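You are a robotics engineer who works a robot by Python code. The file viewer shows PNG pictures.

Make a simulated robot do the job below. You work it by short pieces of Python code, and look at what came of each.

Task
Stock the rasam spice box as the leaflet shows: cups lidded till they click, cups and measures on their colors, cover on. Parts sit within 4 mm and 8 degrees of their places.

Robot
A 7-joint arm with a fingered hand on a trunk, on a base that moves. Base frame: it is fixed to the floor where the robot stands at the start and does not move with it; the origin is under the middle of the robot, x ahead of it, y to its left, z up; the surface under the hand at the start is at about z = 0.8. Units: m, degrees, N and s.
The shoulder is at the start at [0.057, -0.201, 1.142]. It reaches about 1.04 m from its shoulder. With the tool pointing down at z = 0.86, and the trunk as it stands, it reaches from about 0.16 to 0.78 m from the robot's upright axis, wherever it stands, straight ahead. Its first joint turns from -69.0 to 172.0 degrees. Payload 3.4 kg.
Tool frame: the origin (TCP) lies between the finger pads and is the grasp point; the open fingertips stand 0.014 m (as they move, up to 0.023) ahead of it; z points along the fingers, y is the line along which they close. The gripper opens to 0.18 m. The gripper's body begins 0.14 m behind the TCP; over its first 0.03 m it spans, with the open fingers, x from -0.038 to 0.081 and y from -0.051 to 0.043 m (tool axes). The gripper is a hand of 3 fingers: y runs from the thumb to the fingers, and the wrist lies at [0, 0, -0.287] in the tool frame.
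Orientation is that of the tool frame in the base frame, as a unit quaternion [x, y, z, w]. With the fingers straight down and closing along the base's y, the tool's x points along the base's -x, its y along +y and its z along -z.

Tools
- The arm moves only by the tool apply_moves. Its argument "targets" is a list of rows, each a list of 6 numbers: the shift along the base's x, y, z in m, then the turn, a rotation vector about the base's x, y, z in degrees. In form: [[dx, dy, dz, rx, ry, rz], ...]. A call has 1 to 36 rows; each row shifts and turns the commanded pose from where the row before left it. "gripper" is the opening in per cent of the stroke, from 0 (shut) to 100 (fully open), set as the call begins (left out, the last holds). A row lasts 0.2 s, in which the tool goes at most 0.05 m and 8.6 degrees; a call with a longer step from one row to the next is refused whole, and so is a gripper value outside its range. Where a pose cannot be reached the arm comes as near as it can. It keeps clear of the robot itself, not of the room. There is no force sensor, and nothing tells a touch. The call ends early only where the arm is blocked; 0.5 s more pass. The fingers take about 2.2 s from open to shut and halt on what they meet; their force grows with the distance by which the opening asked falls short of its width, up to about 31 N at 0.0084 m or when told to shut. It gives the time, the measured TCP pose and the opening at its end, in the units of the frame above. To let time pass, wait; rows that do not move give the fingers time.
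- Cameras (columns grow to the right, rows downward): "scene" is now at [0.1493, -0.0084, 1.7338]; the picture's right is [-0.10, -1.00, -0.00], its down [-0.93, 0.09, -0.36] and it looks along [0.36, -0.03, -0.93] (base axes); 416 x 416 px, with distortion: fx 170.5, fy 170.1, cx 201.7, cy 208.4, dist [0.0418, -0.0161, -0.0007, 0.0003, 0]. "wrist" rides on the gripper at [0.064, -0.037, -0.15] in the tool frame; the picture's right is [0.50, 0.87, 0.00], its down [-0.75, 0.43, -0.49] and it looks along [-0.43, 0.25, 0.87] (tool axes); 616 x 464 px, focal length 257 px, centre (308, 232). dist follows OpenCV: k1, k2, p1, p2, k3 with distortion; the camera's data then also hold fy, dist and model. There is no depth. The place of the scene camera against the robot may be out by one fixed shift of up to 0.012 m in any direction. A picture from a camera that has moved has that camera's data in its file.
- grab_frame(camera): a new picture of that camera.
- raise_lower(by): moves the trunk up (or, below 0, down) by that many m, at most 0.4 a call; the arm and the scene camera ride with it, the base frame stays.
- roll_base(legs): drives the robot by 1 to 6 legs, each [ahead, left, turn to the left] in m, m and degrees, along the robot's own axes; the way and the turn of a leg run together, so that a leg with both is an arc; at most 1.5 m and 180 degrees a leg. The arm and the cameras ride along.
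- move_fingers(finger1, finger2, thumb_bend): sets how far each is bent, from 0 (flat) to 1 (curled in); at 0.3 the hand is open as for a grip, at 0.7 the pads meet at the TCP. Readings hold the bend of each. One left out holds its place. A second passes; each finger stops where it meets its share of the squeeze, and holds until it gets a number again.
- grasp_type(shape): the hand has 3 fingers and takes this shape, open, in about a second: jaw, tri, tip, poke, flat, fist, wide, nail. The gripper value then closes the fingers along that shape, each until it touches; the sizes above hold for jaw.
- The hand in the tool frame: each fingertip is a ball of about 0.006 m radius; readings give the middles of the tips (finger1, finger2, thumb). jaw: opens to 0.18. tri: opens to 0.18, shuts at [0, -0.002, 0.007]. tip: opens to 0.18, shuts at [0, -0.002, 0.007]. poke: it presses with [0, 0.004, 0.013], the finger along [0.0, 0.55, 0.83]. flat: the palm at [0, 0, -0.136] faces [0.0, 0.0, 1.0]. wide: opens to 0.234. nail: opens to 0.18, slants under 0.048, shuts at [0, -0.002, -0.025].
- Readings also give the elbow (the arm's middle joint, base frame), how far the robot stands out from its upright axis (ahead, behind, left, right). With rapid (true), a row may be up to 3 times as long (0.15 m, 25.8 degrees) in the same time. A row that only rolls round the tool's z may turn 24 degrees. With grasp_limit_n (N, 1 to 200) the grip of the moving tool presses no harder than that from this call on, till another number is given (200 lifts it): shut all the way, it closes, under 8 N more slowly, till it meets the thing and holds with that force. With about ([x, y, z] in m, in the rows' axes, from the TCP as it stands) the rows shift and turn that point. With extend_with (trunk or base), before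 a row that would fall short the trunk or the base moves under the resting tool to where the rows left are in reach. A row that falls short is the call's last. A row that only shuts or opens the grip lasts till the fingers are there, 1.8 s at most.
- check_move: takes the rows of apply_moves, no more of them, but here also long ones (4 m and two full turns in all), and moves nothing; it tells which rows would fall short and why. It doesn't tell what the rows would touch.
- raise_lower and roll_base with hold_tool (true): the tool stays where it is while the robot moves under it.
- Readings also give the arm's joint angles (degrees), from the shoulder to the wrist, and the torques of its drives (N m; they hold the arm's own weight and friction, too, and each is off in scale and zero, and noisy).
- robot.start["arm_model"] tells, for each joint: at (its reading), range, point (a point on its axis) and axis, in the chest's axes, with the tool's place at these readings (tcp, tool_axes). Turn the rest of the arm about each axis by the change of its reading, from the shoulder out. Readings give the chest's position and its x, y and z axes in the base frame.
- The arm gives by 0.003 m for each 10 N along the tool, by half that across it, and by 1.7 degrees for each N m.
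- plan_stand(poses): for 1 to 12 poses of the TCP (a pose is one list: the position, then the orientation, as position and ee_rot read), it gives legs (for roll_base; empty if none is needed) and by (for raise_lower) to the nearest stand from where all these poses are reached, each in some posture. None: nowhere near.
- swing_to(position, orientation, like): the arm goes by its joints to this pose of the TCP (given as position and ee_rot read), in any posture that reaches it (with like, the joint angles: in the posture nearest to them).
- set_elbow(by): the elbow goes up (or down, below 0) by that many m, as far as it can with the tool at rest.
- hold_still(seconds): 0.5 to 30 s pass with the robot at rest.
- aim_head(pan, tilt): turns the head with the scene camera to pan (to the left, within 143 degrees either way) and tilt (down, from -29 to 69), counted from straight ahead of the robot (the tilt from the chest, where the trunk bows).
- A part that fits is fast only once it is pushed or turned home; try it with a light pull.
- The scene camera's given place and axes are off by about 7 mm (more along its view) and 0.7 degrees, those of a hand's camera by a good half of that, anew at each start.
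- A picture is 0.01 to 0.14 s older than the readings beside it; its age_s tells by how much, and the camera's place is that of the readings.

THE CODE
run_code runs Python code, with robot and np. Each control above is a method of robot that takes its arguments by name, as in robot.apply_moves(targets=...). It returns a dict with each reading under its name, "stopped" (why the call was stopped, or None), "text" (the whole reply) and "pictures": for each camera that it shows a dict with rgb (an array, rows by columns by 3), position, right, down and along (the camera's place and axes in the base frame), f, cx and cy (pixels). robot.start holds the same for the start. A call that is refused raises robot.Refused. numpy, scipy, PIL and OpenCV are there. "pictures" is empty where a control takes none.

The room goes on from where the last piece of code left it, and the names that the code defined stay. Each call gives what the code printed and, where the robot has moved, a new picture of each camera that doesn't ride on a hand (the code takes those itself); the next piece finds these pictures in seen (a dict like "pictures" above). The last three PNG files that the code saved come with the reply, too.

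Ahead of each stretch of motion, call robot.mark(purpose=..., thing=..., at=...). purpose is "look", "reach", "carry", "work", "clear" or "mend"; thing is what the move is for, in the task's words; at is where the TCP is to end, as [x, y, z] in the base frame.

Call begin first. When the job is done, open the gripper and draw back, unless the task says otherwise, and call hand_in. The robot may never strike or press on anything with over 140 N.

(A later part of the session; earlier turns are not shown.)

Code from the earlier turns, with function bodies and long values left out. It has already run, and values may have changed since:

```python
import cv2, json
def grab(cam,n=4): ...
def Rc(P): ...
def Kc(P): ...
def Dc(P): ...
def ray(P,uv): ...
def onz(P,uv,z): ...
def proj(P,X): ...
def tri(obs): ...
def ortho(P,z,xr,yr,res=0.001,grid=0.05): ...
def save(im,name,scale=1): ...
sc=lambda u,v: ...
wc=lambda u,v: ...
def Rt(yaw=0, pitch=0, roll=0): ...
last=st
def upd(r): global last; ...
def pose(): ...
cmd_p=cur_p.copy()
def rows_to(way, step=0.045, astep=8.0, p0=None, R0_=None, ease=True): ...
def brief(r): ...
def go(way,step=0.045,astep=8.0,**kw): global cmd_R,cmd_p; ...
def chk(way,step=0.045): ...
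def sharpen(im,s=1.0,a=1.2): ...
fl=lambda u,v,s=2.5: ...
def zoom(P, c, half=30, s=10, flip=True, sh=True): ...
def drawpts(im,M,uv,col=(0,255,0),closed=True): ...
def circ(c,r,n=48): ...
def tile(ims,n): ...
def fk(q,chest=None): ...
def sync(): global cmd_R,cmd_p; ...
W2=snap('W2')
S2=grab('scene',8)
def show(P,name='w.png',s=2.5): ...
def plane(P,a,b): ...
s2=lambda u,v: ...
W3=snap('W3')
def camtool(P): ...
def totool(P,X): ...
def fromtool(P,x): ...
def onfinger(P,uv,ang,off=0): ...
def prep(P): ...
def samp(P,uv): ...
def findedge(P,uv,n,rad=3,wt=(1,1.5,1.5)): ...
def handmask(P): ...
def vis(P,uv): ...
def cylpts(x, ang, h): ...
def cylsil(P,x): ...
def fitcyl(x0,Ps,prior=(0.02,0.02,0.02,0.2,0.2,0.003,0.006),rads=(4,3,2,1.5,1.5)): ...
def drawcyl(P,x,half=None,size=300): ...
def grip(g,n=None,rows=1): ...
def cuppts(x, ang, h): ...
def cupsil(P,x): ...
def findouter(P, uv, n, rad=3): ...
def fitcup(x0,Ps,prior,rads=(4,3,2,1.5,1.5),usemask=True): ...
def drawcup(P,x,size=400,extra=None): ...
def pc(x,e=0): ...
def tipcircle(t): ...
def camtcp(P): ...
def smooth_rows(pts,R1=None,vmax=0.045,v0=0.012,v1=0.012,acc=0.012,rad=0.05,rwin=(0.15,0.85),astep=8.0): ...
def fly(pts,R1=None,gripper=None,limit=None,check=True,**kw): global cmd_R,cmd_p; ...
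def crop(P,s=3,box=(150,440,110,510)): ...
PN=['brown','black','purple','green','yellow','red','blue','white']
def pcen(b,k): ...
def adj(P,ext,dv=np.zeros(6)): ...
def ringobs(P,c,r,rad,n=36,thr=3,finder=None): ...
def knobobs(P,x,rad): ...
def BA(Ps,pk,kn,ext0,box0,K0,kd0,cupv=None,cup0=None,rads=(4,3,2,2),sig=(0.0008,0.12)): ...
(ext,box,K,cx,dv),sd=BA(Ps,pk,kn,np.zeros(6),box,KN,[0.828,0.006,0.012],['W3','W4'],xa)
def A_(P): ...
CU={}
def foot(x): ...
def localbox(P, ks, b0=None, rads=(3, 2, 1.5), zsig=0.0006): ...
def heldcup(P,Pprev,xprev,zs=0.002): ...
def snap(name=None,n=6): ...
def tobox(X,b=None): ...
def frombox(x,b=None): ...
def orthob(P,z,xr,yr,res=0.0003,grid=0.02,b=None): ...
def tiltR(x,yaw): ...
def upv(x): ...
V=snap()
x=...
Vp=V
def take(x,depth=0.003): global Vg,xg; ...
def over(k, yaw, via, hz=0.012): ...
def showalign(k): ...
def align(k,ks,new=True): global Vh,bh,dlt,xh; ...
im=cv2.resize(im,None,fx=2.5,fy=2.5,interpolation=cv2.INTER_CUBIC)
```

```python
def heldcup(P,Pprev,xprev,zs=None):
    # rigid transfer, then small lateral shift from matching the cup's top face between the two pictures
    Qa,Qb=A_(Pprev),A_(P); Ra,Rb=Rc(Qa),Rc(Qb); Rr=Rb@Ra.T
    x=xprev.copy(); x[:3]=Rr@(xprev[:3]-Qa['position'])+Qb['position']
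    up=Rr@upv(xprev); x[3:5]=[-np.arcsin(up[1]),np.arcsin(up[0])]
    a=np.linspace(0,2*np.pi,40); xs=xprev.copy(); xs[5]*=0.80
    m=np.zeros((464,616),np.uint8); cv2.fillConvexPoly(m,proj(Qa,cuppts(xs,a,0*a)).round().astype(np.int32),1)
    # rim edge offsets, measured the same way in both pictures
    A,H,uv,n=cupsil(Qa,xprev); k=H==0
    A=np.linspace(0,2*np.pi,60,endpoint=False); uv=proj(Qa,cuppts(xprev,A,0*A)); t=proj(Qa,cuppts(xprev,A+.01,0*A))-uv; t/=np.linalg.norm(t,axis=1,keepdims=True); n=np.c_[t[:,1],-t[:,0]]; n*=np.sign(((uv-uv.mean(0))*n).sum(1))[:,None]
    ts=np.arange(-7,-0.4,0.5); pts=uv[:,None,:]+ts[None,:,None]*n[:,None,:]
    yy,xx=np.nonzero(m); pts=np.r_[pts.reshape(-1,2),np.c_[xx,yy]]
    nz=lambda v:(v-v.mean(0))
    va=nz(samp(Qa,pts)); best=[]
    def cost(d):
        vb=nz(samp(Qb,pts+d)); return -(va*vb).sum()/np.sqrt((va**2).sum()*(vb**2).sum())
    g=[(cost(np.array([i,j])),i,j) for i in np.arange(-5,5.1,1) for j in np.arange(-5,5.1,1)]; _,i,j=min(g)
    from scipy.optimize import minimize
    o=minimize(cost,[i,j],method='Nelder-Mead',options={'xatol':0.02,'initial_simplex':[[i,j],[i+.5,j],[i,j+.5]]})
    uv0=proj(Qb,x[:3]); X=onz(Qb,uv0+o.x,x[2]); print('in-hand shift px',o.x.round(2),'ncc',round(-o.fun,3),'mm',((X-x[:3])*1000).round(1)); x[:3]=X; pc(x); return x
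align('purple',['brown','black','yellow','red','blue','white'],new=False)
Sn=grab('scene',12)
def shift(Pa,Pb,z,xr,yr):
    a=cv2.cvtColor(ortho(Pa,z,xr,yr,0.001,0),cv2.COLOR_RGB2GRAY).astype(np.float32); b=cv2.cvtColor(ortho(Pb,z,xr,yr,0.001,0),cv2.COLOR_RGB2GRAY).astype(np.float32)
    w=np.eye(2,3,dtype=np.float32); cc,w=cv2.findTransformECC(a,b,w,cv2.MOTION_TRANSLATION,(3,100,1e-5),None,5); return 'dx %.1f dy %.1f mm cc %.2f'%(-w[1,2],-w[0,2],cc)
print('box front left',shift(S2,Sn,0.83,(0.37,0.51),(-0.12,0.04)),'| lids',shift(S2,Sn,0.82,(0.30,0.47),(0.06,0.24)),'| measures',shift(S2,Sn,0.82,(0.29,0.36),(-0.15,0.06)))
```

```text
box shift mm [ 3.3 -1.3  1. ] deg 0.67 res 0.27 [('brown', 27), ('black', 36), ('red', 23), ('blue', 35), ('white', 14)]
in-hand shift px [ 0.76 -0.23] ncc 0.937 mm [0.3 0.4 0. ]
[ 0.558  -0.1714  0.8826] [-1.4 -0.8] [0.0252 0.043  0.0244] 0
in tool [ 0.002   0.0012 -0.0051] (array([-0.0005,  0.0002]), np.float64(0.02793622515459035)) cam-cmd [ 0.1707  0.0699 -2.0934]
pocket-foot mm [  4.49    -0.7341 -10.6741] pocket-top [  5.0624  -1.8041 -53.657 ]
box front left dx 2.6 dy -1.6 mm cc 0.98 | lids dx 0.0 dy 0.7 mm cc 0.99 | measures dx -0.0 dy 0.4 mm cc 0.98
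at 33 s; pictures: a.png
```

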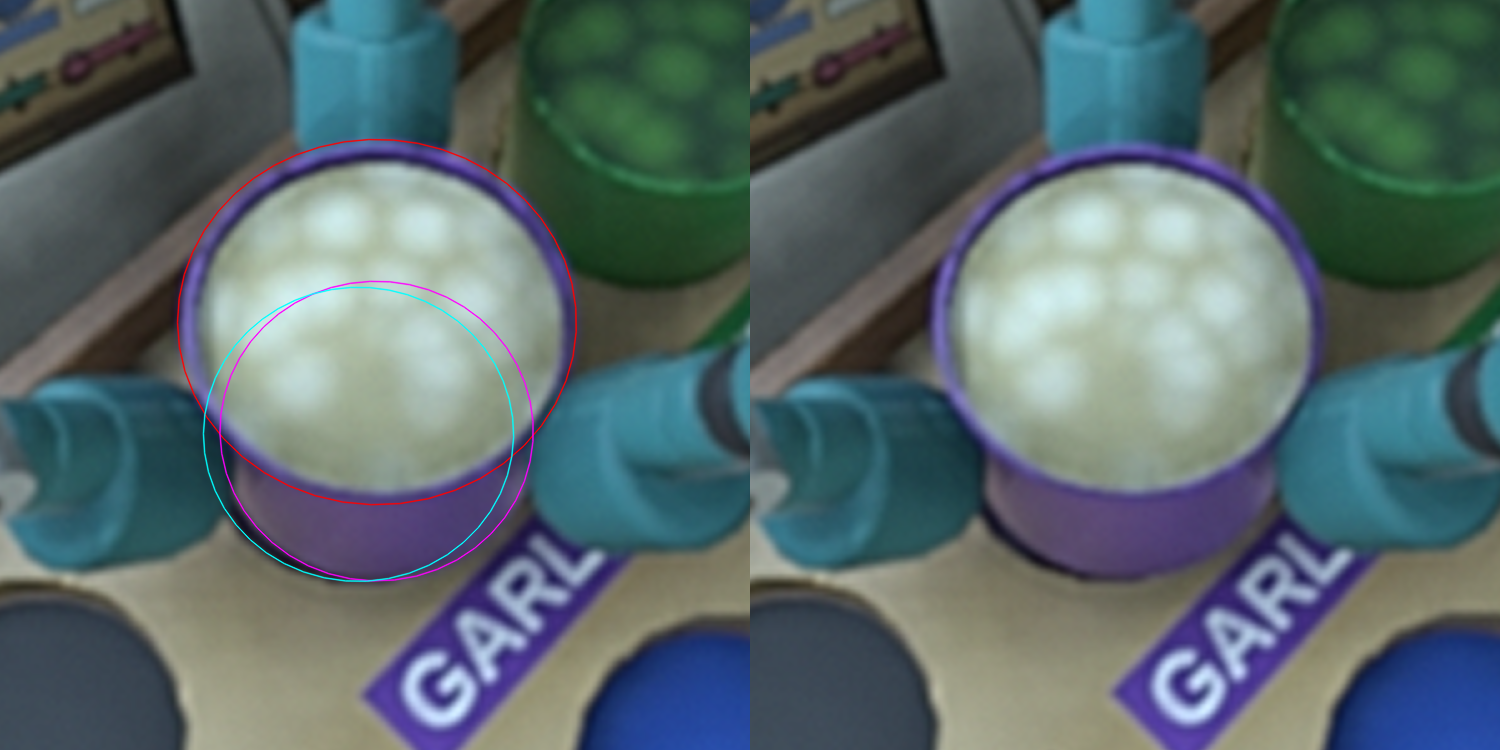

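```python
box[:3]=bh[:3]
def seat(k,ks):
    global Vs,xs_,bs
    p=cmd_p+[dlt[0],dlt[1],0]; z=cmd_p[2]+dlt[2]
    go([((p[0],p[1],z+0.004),None,0.008),((p[0],p[1],z-0.0095),None,0.005)])
    print(last['fingertips'])
    Vs=snap(); bs=localbox(Vs,ks); xs_=heldcup(Vs,Vg,xg)
    print('pocket-top mm',(pcen(bs,k)-xs_[:3])*1000)
    save(tile([drawcup(A_(Vs),xs_,600,[circ(pcen(bs,k),box[6])]),zoom(Vs,proj(A_(Vs),xs_[:3]-[0,0,0.0215]),75,4)[0]],2),'a.png')
seat('purple',['brown','black','yellow','red','blue','white'])
```

```text
t 34.2 p [ 0.5612 -0.1748  0.8599] err mm [-0.3 -0.4  0.5] rot err [-0.1  0.4  0. ] grip 0.0447 q [102.0, 76.6, -95.1, 94.2, 90.8, -90.0, 5.6] base [0.014, 0.3882, -0.1]
[[0.0238, 0.014, 0.0071], [-0.0248, 0.015, 0.0066], [-0.0003, -0.0277, 0.0067]]
box shift mm [ 0.4  0.4 -0.3] deg -0.09 res 0.32 [('brown', 23), ('black', 36), ('red', 20), ('blue', 36), ('white', 14)]
in-hand shift px [0.73 0.08] ncc 0.942 mm [0.4 0.3 0. ]
[ 0.5639 -0.1724  0.8639] [-1.3 -0.7] [0.0252 0.043  0.0244] 0
pocket-top mm [ -0.4779  -0.42   -36.1841]
at 34 s; pictures: scene, a.png
```

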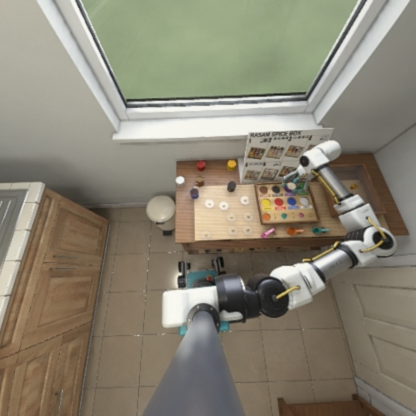

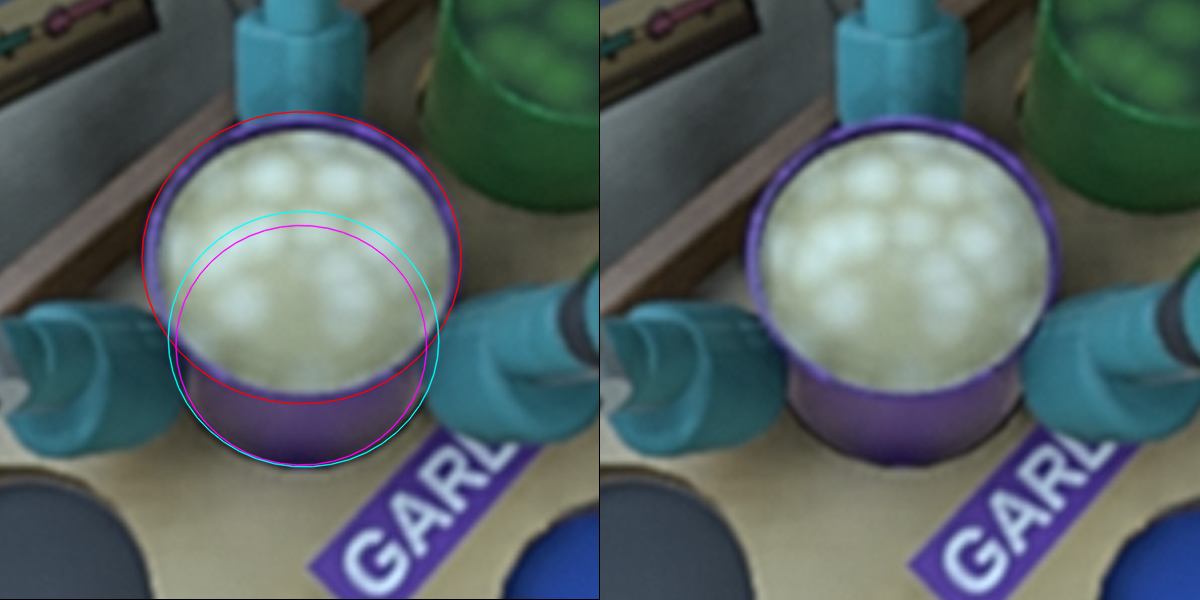

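```python
def release(k,ks,g=34):
    robot.mark(purpose='clear',thing=k+' cup',at=(cmd_p+[0,0,0.03]).tolist())
    grip(g)
    P=snap(); b=localbox(P,ks); x=heldcup(P,Vg,xg)
    go([(cmd_p+[0,0,0.010],None),(cmd_p+[0,0,0.028],None)])
    return b
def hover(k,R,via,vs,tl=0.002):
    global V,x
    c=CU[k]; ax=-R.apply([0,0,1]); pre=c[:3]+ax*0.04
    robot.mark(purpose='reach',thing=k+' cup',at=(c[:3]-ax*0.003).tolist())
    fly([(cmd_p[0],cmd_p[1],0.93)]+via+[(pre[0]+ax[0]*0.03,pre[1]+ax[1]*0.03,0.93),pre],R,gripper=43,v0=0.025,rwin=(0.3,0.95))
    V=snap(); show(V,s=2)
    x,e=fitcup(np.r_[c[:5],0.0252,0.043,0.0243],[A_(V)]+[A_(P) for P in vs],(0.02,0.02,0.001,tl,tl,0.0002,0.0002,0.0002),rads=(4,3,2,1.5)); pc(x,e)
    save(tile([drawcup(A_(P),x,380) for P in [V]+vs],4),'a.png')
b=release('purple',['brown','black','yellow','red','blue','white'])
CU['black'][2]=0.855
hover('black',Rt(-62),[(0.57,0.04,0.93)],[W2,W3])
```

```text
t 35.4 p [ 0.5611 -0.1741  0.8596] err mm [-0.4  0.3  0.2] rot err [-0.2  0.3  0. ] grip 0.061 q [102.0, 76.6, -95.2, 94.3, 90.7, -90.0, 5.7] base [0.014, 0.3882, -0.1]
tips [[0.0318, 0.0192, 0.0059], [-0.0316, 0.0182, 0.0071], [-0.0002, -0.037, 0.008]]
box shift mm [-0.7  0.4  0.1] deg -0.01 res 0.29 [('brown', 22), ('black', 33), ('red', 19), ('blue', 36), ('white', 13)]
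in-hand shift px [0.55 0.78] ncc 0.95 mm [ 0.6 -0.2  0. ]
[ 0.563  -0.1731  0.8634] [-1.3 -0.7] [0.0252 0.043  0.0244] 0
t 36.3 p [ 0.5619 -0.1755  0.8868] err mm [ 0.4 -1.1 -0.6] rot err [-0.2  0.3  0. ] grip 0.0618 q [103.7, 76.5, -93.3, 94.1, 91.4, -93.4, 5.6] base [0.014, 0.3882, -0.1]
t 39.1 p [0.6062 0.1551 0.8934] err mm [-1.5 -0.4 -1.6] rot err [0.  0.  0.2] grip 0.0763 q [105.8, 51.2, -94.3, 110.5, 95.5, -90.5, 30.9] base [0.014, 0.3881, -0.1]
[0.6081 0.1559 0.8547] [0. 0.] [0.0239 0.0415 0.0243] 0.21
at 39 s; pictures: scene, w.png, a.png
```

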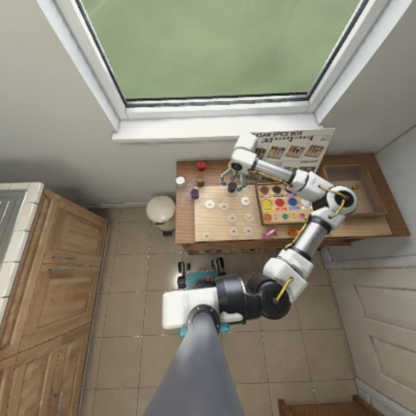

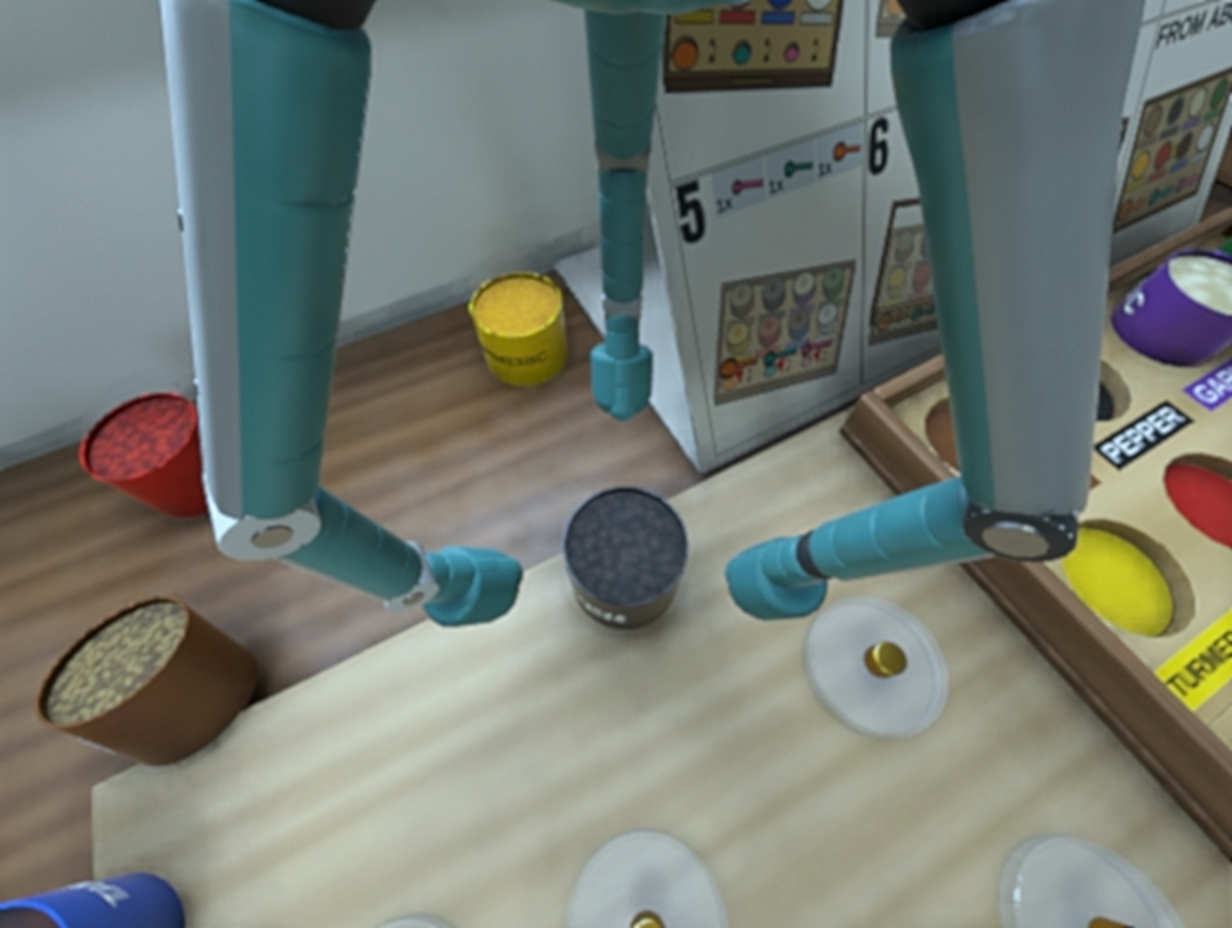

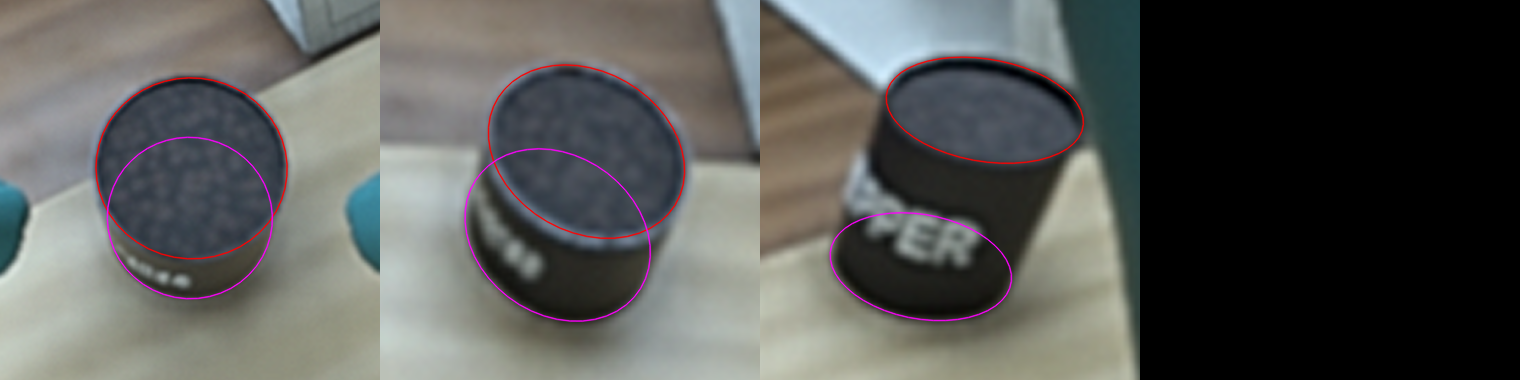

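```python
x[2]=0.855; x[:2]=[0.6083,0.1558]
take(x)
```

```text
t 40.2 p [0.6086 0.1556 0.8518] err mm [ 0.3 -0.2 -0.2] rot err [-0.1  0.2  0.2] grip 0.0763 q [102.1, 51.0, -96.7, 110.4, 91.9, -86.7, 31.1] base [0.014, 0.3882, -0.1]
t 42.2 p [0.6086 0.1557 0.8516] err mm [ 0.3 -0.1 -0.4] rot err [-0.1  0.1  0.2] grip 0.0464 q [102.1, 51.0, -96.7, 110.4, 91.8, -86.6, 31.1] base [0.014, 0.3882, -0.1]
tips [[0.023, 0.0141, 0.0067], [-0.025, 0.0146, 0.007], [0.001, -0.0293, 0.0058]]
[0.6114 0.1528 0.8463] [1.4 2.9] [0.0252 0.043  0.0244] 0.17
in tool [-0.0033  0.0012  0.0031] axis in tool [-0.0464  0.0311 -0.9984] (array([-0.0012, -0.0009]), np.float64(0.028452586090435685))
at 42 s; pictures: scene, a.png
```

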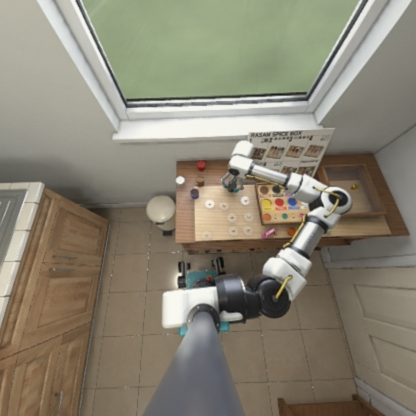

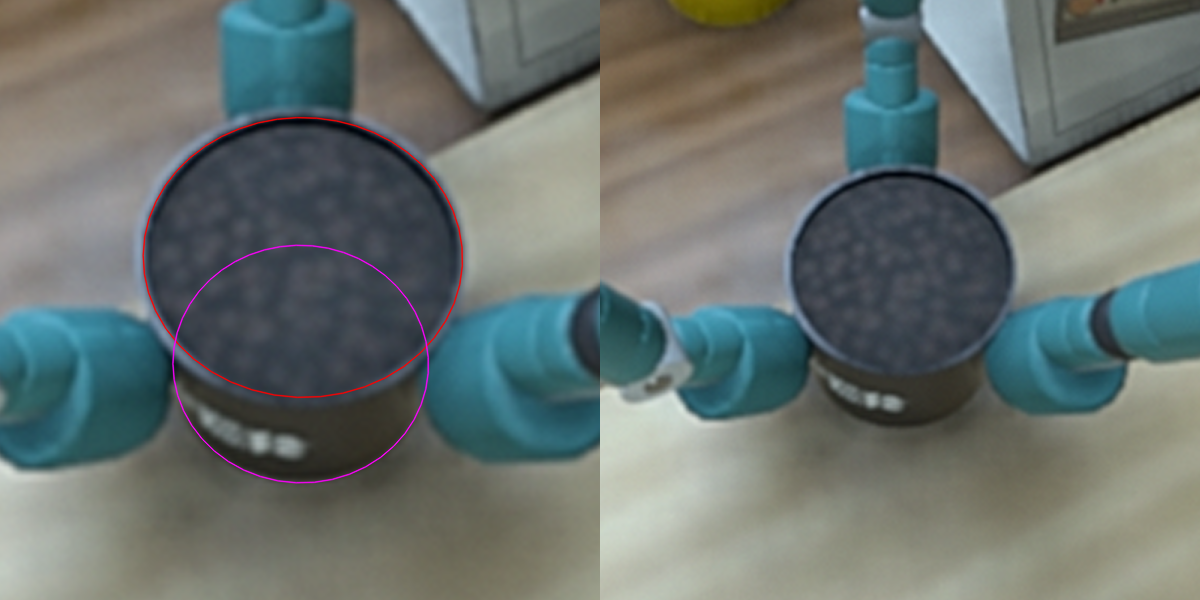

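```python
def refit(ztop,x,tl=0.01):
    global xg
    xg,e=fitcup(np.r_[x[:2],ztop,x[3:5],0.0252,0.043,0.0244],[A_(Vg)],(0.02,0.02,0.00001,tl,tl,0.002,0.00001,0.0003),rads=(5,3,2,1.5)); pc(xg,e)
    xg[5]=0.0252
    print('in tool',Vg['tR'].inv().apply(xg[:3]-camtcp(Vg)),'axis in tool',Vg['tR'].inv().apply(upv(xg)),tipcircle(Vg['tips']))
    save(tile([drawcup(A_(Vg),xg,600),zoom(Vg,proj(A_(Vg),xg[:3]-[0,0,0.0215]),100,3)[0]],2),'g.png')
refit(0.855,x)
over('black',-78,[(0.606,0.156,0.915),(0.575,0.04,0.925)])
align('black',['brown','yellow','red','blue','white'])
```

```text
[0.6072 0.1556 0.855 ] [-0.3 -0.5] [0.0237 0.043  0.024 ] 0.16
in tool [ 0.0012 -0.0012 -0.0056] axis in tool [ 0.0088 -0.0073 -0.9999] (array([-0.0012, -0.0009]), np.float64(0.028452586090435685))
t 45.2 p [ 0.5672 -0.1033  0.8786] err mm [-0.  -0.9 -0.5] rot err [0.1 0.1 0.3] grip 0.047 q [106.6, 74.6, -97.1, 102.8, 92.7, -91.6, 16.0] base [0.014, 0.3882, -0.1]
[[0.0227, 0.0128, 0.007], [-0.0248, 0.0139, 0.0072], [0.001, -0.0293, 0.0058]]
box shift mm [ 0.6 -0.1  1.2] deg 0.12 res 0.25 [('brown', 36), ('yellow', 21), ('red', 36), ('blue', 14)]
in-hand shift px [-0.55  1.21] ncc 0.585 mm [ 0.3 -0.9  0. ]
[ 0.5681 -0.1031  0.8838] [-0.5 -0.5] [0.0252 0.043  0.024 ] 0
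in tool [-0.0002 -0.0009 -0.0058] (array([-0.0014, -0.0014]), np.float64(0.02797797710694782)) cam-cmd [ 1.6596 -0.2657 -1.1818]
pocket-foot mm [ -0.9401   1.8943 -11.6042] pocket-top [ -0.571    1.5091 -54.6008]
at 45 s; pictures: scene, g.png, a.png
```

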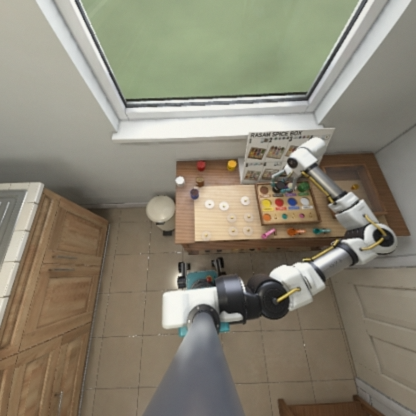

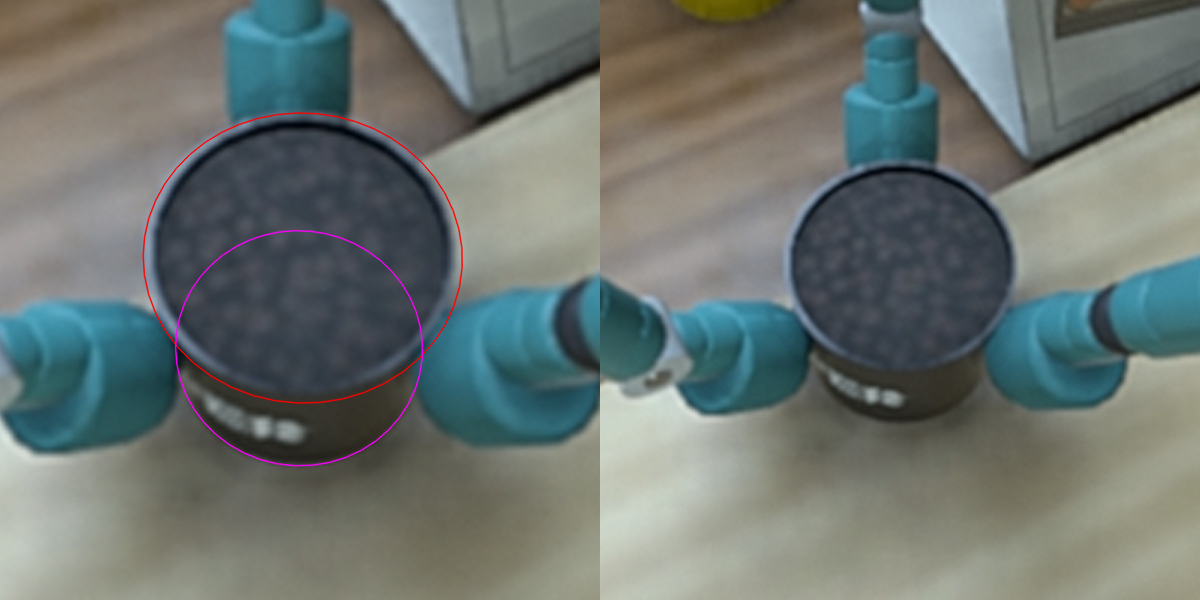

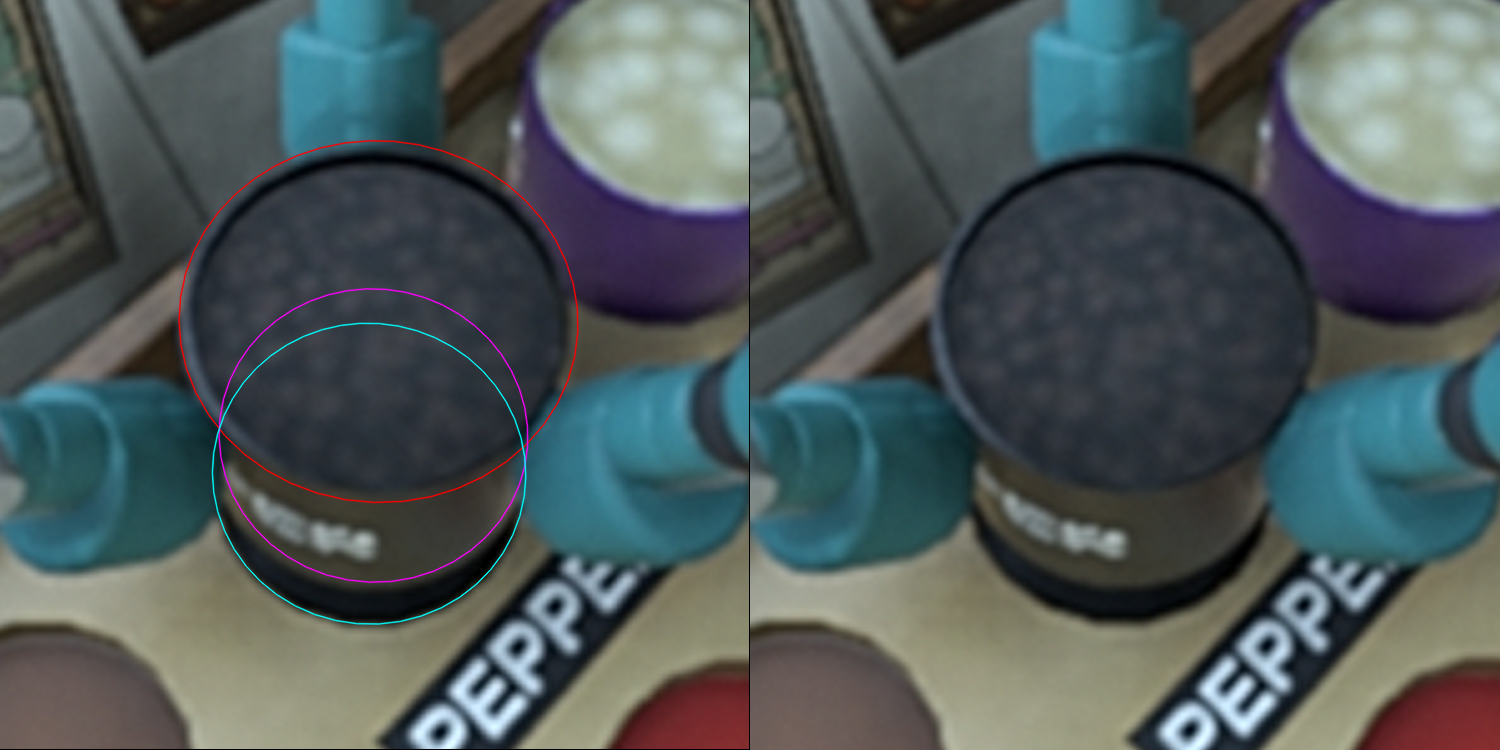

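```python
dlt[:2]=[-0.0005,0.0013]; dlt[2]-=0.0005
seat('black',['brown','yellow','red','blue','white'])
```

```text
t 46.5 p [ 0.5673 -0.1009  0.8595] err mm [0.6 0.2 2. ] rot err [-0.   0.2  0.3] grip 0.0473 q [104.5, 74.6, -97.6, 102.9, 91.5, -89.2, 16.2] base [0.014, 0.3882, -0.1]
[[0.0227, 0.0128, 0.007], [-0.0248, 0.0139, 0.0072], [0.0001, -0.0297, 0.005]]
box shift mm [0.5 1.4 1.5] deg 0.01 res 0.27 [('brown', 36), ('yellow', 19), ('red', 36), ('blue', 13)]
in-hand shift px [-1.1   1.03] ncc 0.639 mm [-0. -1.  0.]
[ 0.5679 -0.1009  0.864 ] [-0.5 -0.4] [0.0252 0.043  0.024 ] 0
pocket-top mm [ -0.4572   0.7375 -34.5709]
at 46 s; pictures: scene, a.png
```

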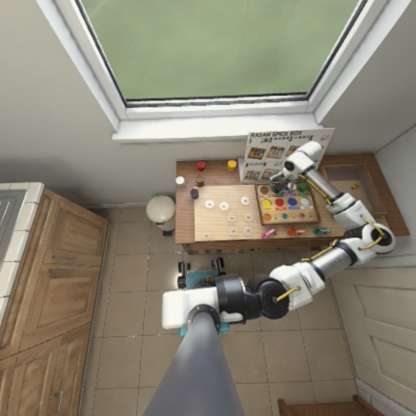

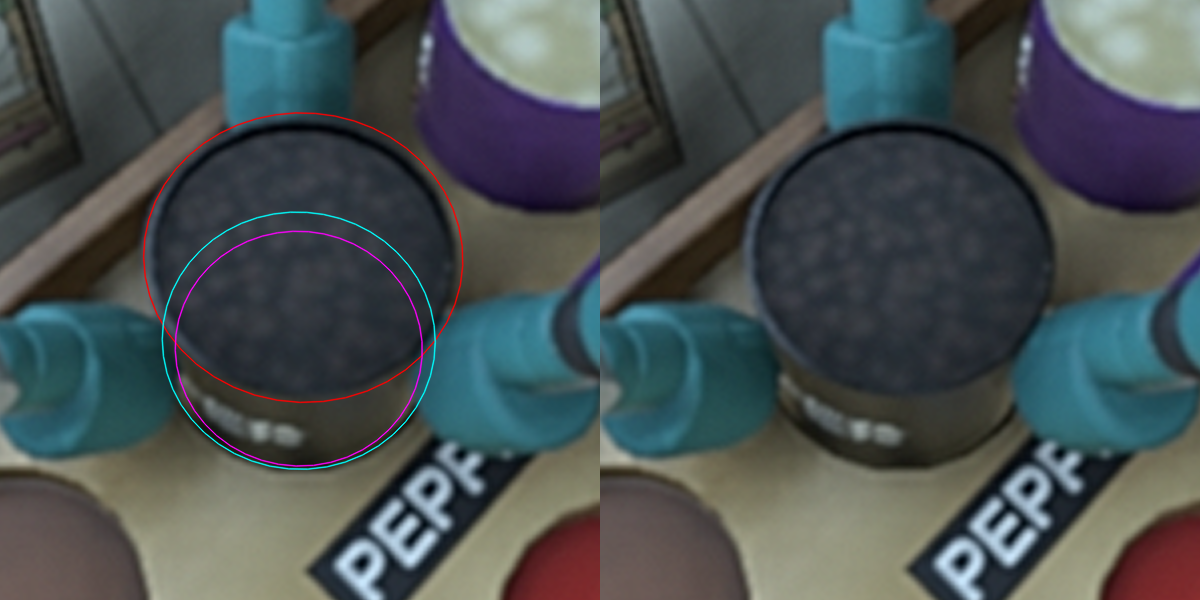

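```python
Vb=V
xb_,e=fitcup(np.r_[CU['brown'][:5],0.0252,0.043,0.0243],[A_(Vp),A_(Vb),A_(W2)],(0.02,0.02,0.02,.2,.2,0.0002,0.0003,0.0003),rads=(5,3,2,1.5)); pc(xb_,e); CU['brown']=xb_
b=release('black',['brown','yellow','red','blue','white'])
hover('brown',tiltR(xb_,-78),[(0.575,0.04,0.93)],[Vp,Vb],tl=0.2)
```

```text
[0.6724 0.337  0.8461] [ 0.6 19.5] [0.0248 0.0412 0.0243] 0.32
t 47.8 p [ 0.5675 -0.1007  0.8571] err mm [ 0.8  0.4 -0.4] rot err [0.1 0.1 0.3] grip 0.0616 q [104.4, 74.6, -97.6, 102.9, 91.5, -89.0, 16.1] base [0.014, 0.3882, -0.1]
tips [[0.0303, 0.018, 0.0076], [-0.0314, 0.0181, 0.0074], [-0.0001, -0.0373, 0.0071]]
box shift mm [0.3 0.5 1.1] deg 0.14 res 0.26 [('brown', 32), ('yellow', 19), ('red', 36), ('blue', 11)]
in-hand shift px [-1.28  2.32] ncc 0.58 mm [ 0.5 -1.8  0. ]
[ 0.5685 -0.1026  0.8617] [-0.4 -0.4] [0.0252 0.043  0.024 ] 0
t 48.8 p [ 0.567  -0.1014  0.8844] err mm [ 0.3 -0.3 -1.1] rot err [0.1 0.1 0.3] grip 0.0617 q [106.1, 74.5, -95.7, 102.9, 92.7, -92.4, 16.3] base [0.014, 0.3882, -0.1]
t 52.7 p [0.6866 0.3373 0.8835] err mm [ 0.9  0.7 -0.3] rot err [0.  0.1 0.2] grip 0.0769 q [100.4, 9.1, -91.6, 53.3, 107.5, -104.5, 34.1] base [0.014, 0.3882, -0.1]
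[0.6722 0.337  0.8457] [ 0.8 19.1] [0.025  0.0415 0.0242] 0.44
at 53 s; pictures: scene, w.png, a.png
```

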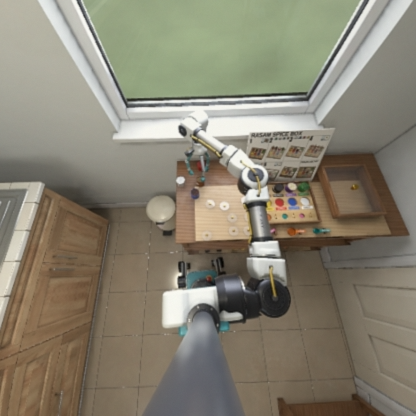

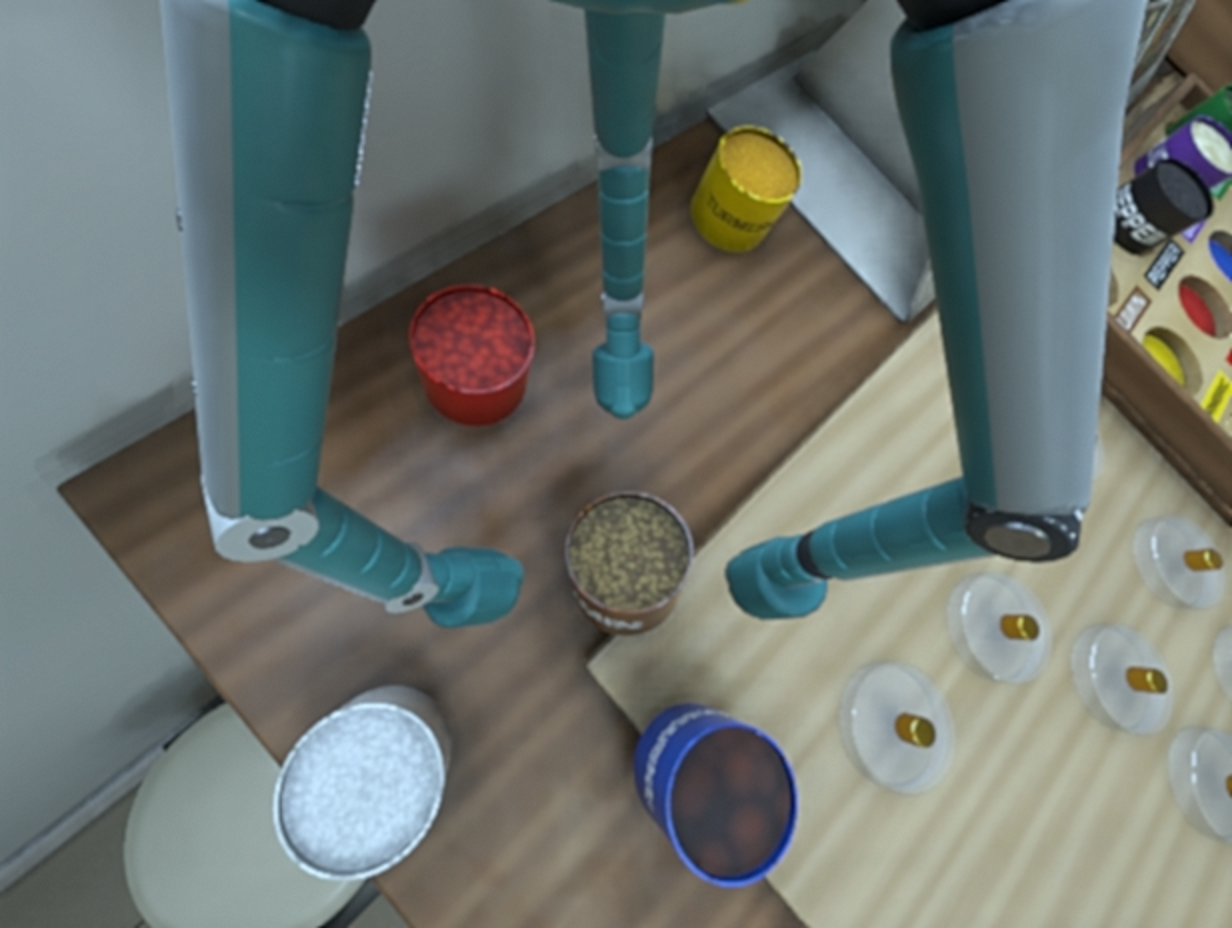

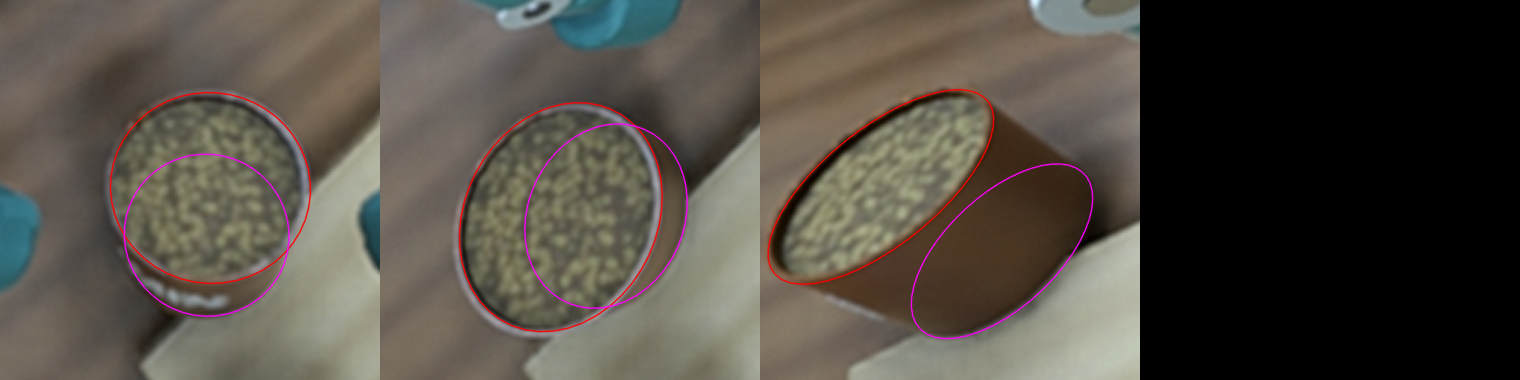

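```python
Vbr=V
x[:3]=[0.6722,0.3375,0.8478]
take(x); refit(0.8482,x,0.03)
```

```text
t 53.7 p [0.6725 0.3374 0.8449] err mm [ 1.3 -0.1 -0.1] rot err [0.  0.1 0.2] grip 0.0769 q [98.5, 12.0, -94.0, 60.3, 107.9, -99.9, 37.1] base [0.014, 0.3882, -0.1]
t 55.6 p [0.6724 0.3362 0.8445] err mm [ 1.2 -1.3 -0.5] rot err [0.  0.1 0.2] grip 0.0472 q [98.4, 12.1, -94.0, 60.3, 107.8, -99.9, 37.0] base [0.014, 0.3882, -0.1]
tips [[0.0248, 0.013, 0.0065], [-0.0252, 0.0154, 0.0064], [-0.0003, -0.0279, 0.0058]]
[0.6748 0.3384 0.8474] [-0.6 17.8] [0.0252 0.043  0.0244] 0.23
in tool [ 0.0016  0.0001 -0.0048] axis in tool [ 0.0259 -0.0257 -0.9993] (array([-0.0009,  0.0006]), np.float64(0.028496708188975393))
[0.6752 0.3383 0.8482] [ 0.5 19.2] [0.0251 0.043  0.0235] 0.3
in tool [ 0.0014  0.0002 -0.0057] axis in tool [ 0.0025 -0.0056 -1.    ] (array([-0.0009,  0.0006]), np.float64(0.028496708188975393))
at 56 s; pictures: scene, a.png, g.png
```

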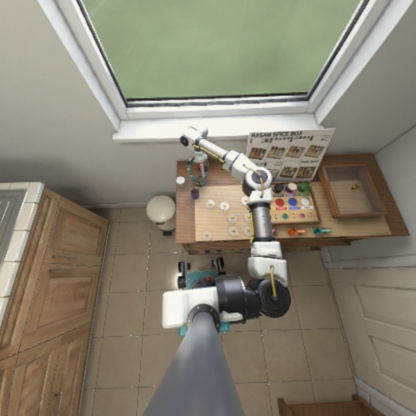

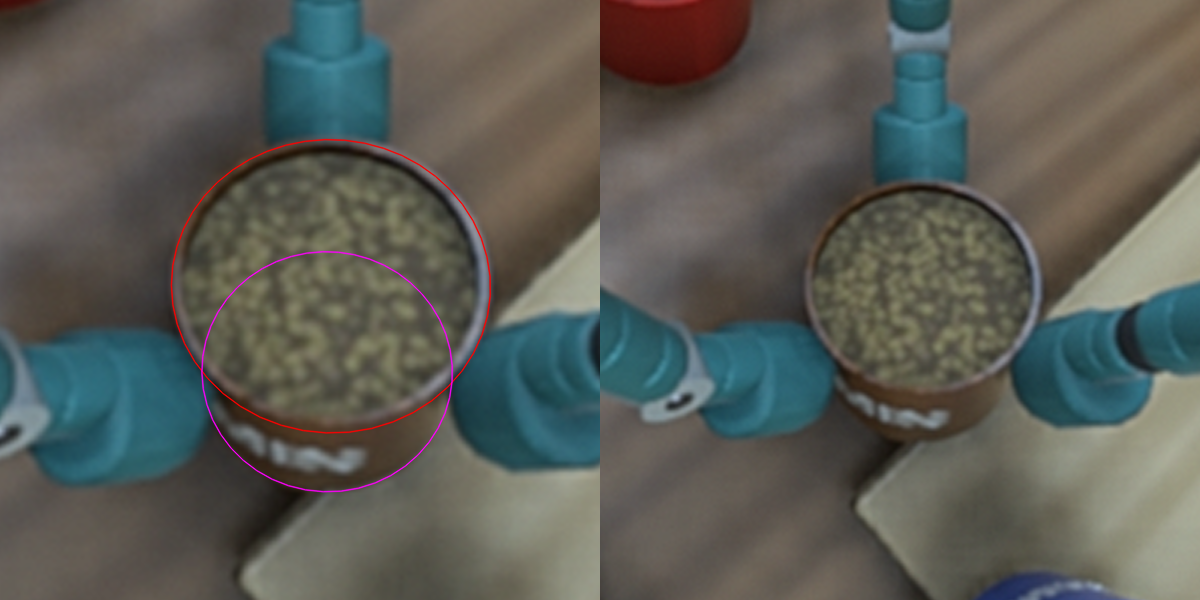

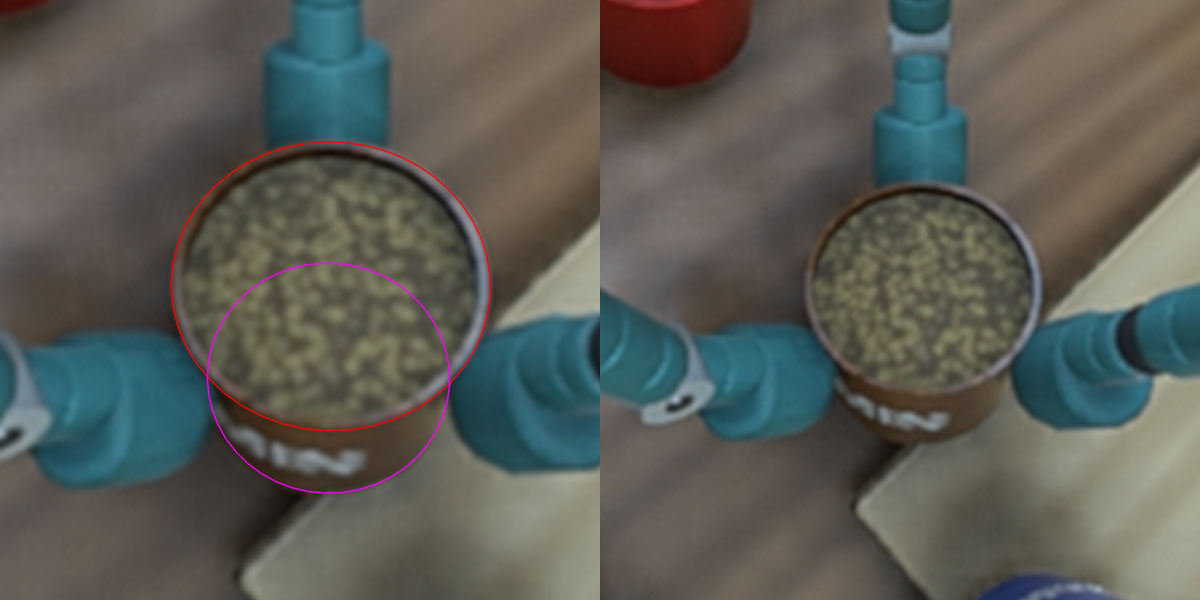

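```python
def ownedge(k):
    Q=A_(Vh); c=pcen(bh,k); d=Q['position']-c; a0=np.arctan2(d[1],d[0])
    A,e,n=ringobs(Q,c,box[6],2.5,n=72); s_=np.abs((A-a0+np.pi)%(2*np.pi)-np.pi)<np.radians(55)
    X=onz(Q,e[s_],c[2]); rr=np.linalg.norm(X[:,:2]-c[:2],axis=1)-box[6]; print('own pocket edge residual mm',(rr*1000).round(1))
over('brown',-78,[(0.668,0.3375,0.925),(0.58,0.10,0.93)])
align('brown',['yellow','red','blue']); ownedge('brown')
```

```text
t 59.0 p [ 0.5695 -0.0324  0.8783] err mm [-0.4 -0.8 -0.8] rot err [-0.1 -0.1  0.1] grip 0.0469 q [104.9, 70.9, -95.7, 109.2, 92.6, -91.1, 26.2] base [0.014, 0.3882, -0.1]
[[0.0238, 0.0149, 0.0064], [-0.0252, 0.0154, 0.0064], [-0.0003, -0.0279, 0.0058]]
box shift mm [0.7 0.7 2.4] deg 0.03 res 0.18 [('yellow', 36), ('red', 16)]
in-hand shift px [0.02 0.75] ncc 0.703 mm [ 0.4 -0.4  0. ]
[ 0.5717 -0.0308  0.8835] [-0.2 -0.3] [0.0252 0.043  0.0235] 0
in tool [ 0.0011  0.0002 -0.0056] (array([-0.0008,  0.0006]), np.float64(0.028499311547927786)) cam-cmd [ 1.8601 -0.2816 -1.1276]
pocket-foot mm [ -0.5154   1.7943 -10.2014] pocket-top [ -0.3101   1.6581 -53.2007]
own pocket edge residual mm [-0.1 -0.   0.2  0.1  0.3  0.2  0.1  0.1  0.2  0.5  0.4  0.4  0.6  0.4  0.5  0.7  0.7  0.6  0.5  0.5  0.5  0.6]
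at 59 s; pictures: scene, a.png
```

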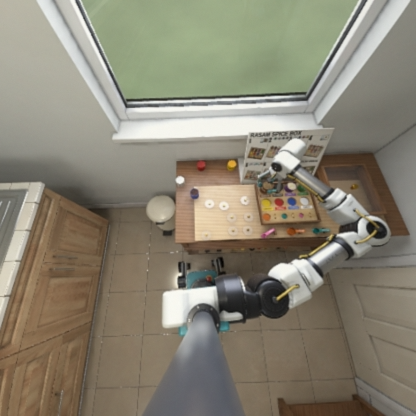

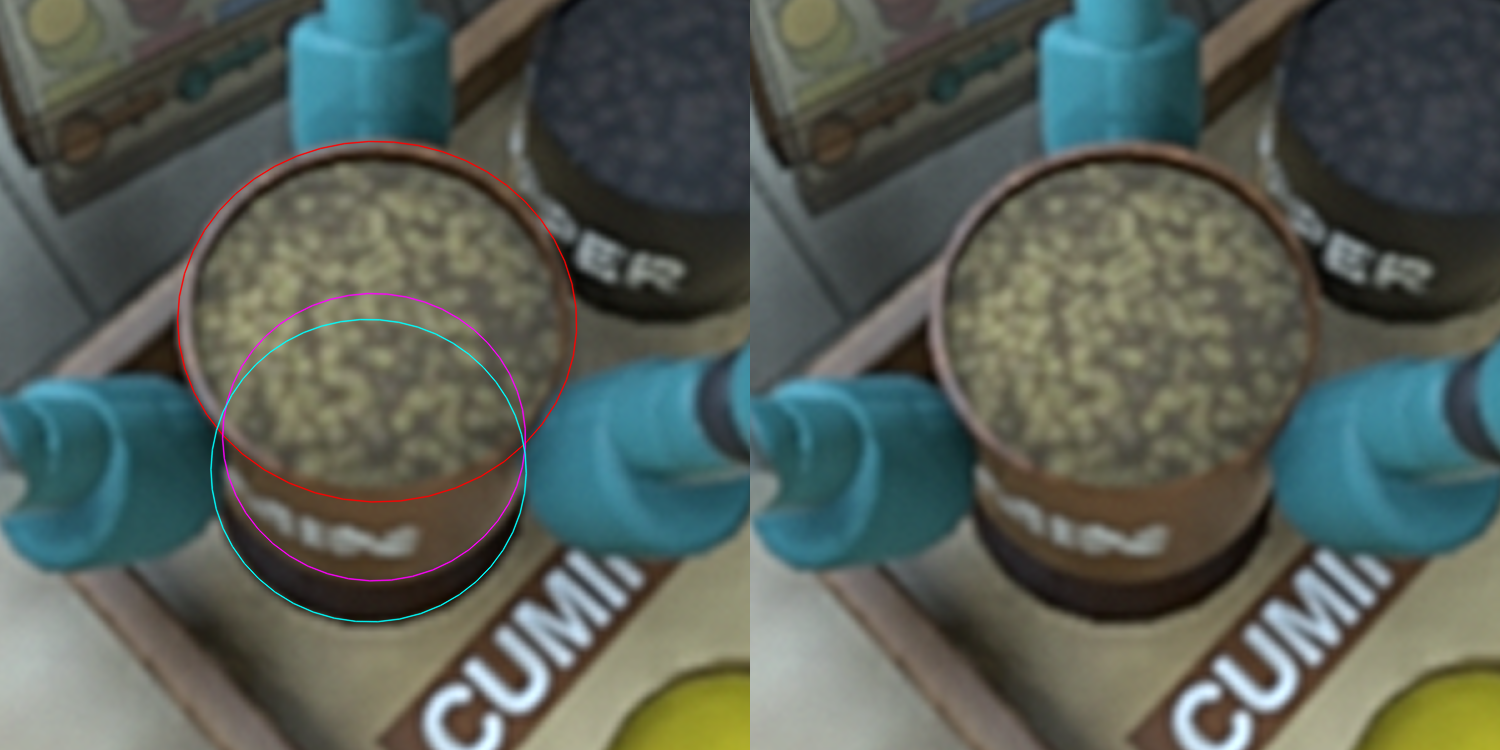

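```python
dlt[:2]=[-0.0005,0.0017]; dlt[2]=-0.0118
seat('brown',['yellow','red','blue'])
```

```text
t 60.1 p [ 0.5695 -0.0302  0.859 ] err mm [ 0.1 -0.3  1.2] rot err [-0.1  0.1  0.1] grip 0.046 q [102.9, 70.9, -96.3, 109.5, 91.2, -89.0, 26.5] base [0.014, 0.3882, -0.1]
[[0.0238, 0.0149, 0.0064], [-0.0252, 0.0154, 0.0064], [-0.0003, -0.0279, 0.0058]]
box shift mm [0.5 1.3 2.9] deg -0.02 res 0.17 [('yellow', 36), ('red', 13)]
in-hand shift px [0.09 1.  ] ncc 0.713 mm [ 0.5 -0.5  0. ]
[ 0.5712 -0.0291  0.8646] [-0.2 -0.2] [0.0252 0.043  0.0235] 0
pocket-top mm [  0.1119   0.4668 -33.7872]
at 60 s; pictures: scene, a.png
```

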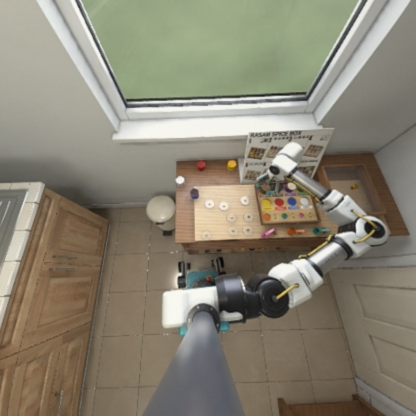

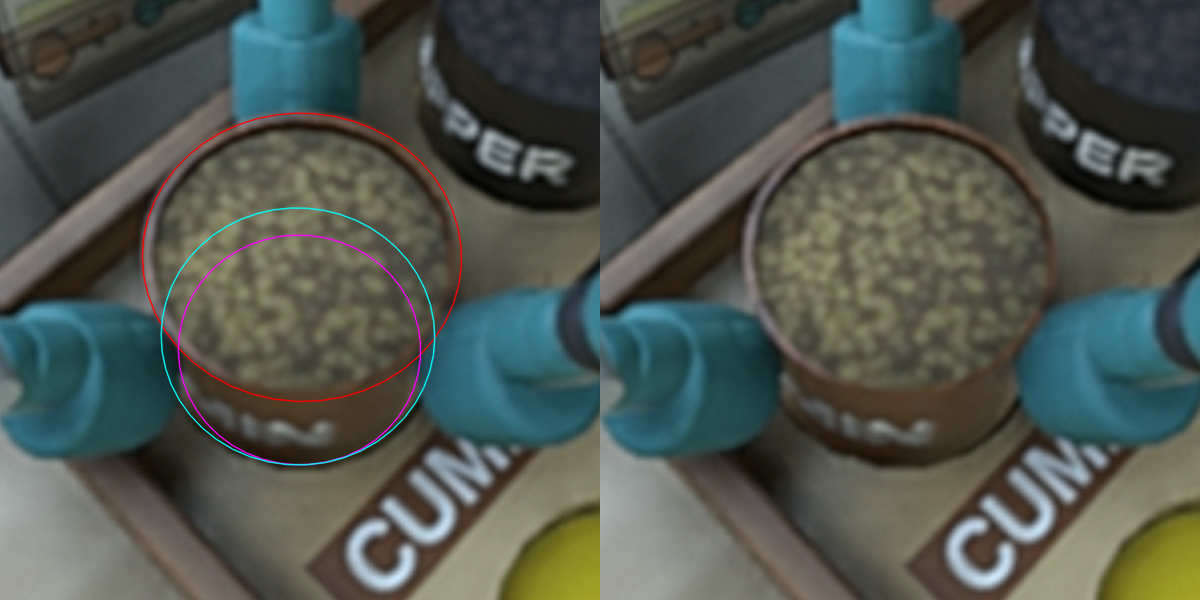

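```python
b=release('brown',['yellow','red','blue'])
CU['white'][2]=0.843
hover('white',Rt(-78),[(0.58,0.10,0.93)],[Vbr,W3])
```

```text
t 61.4 p [ 0.5696 -0.0293  0.8583] err mm [0.2 0.6 0.5] rot err [-0.1  0.1  0.1] grip 0.0605 q [102.8, 71.0, -96.3, 109.6, 91.1, -88.8, 26.5] base [0.014, 0.3882, -0.1]
tips [[0.0309, 0.0177, 0.0066], [-0.0317, 0.0183, 0.0071], [0.0007, -0.0369, 0.0069]]
box shift mm [1.7 1.6 1. ] deg 0.1 res 0.24 [('yellow', 36), ('red', 10)]
in-hand shift px [0.19 2.35] ncc 0.72 mm [ 1.2 -1.2  0. ]
[ 0.573  -0.0292  0.8616] [-0.2 -0.2] [0.0252 0.043  0.0235] 0
t 62.4 p [ 0.568  -0.0307  0.885 ] err mm [-1.4 -0.8 -0.8] rot err [-0.1 -0.1  0.1] grip 0.0605 q [104.6, 71.0, -94.4, 109.6, 92.9, -92.1, 26.5] base [0.014, 0.3882, -0.1]
t 65.8 p [0.682  0.4538 0.8825] err mm [-0.4 -1.6 -0.5] rot err [-0.2 -0.   0.1] grip 0.0774 q [103.3, 8.1, -94.4, 76.7, 96.6, -88.2, 56.2] base [0.014, 0.3881, -0.1]
[0.6832 0.4546 0.8433] [ 0.7 -0.2] [0.0251 0.0442 0.0246] 0.28
at 66 s; pictures: scene, w.png, a.png
```

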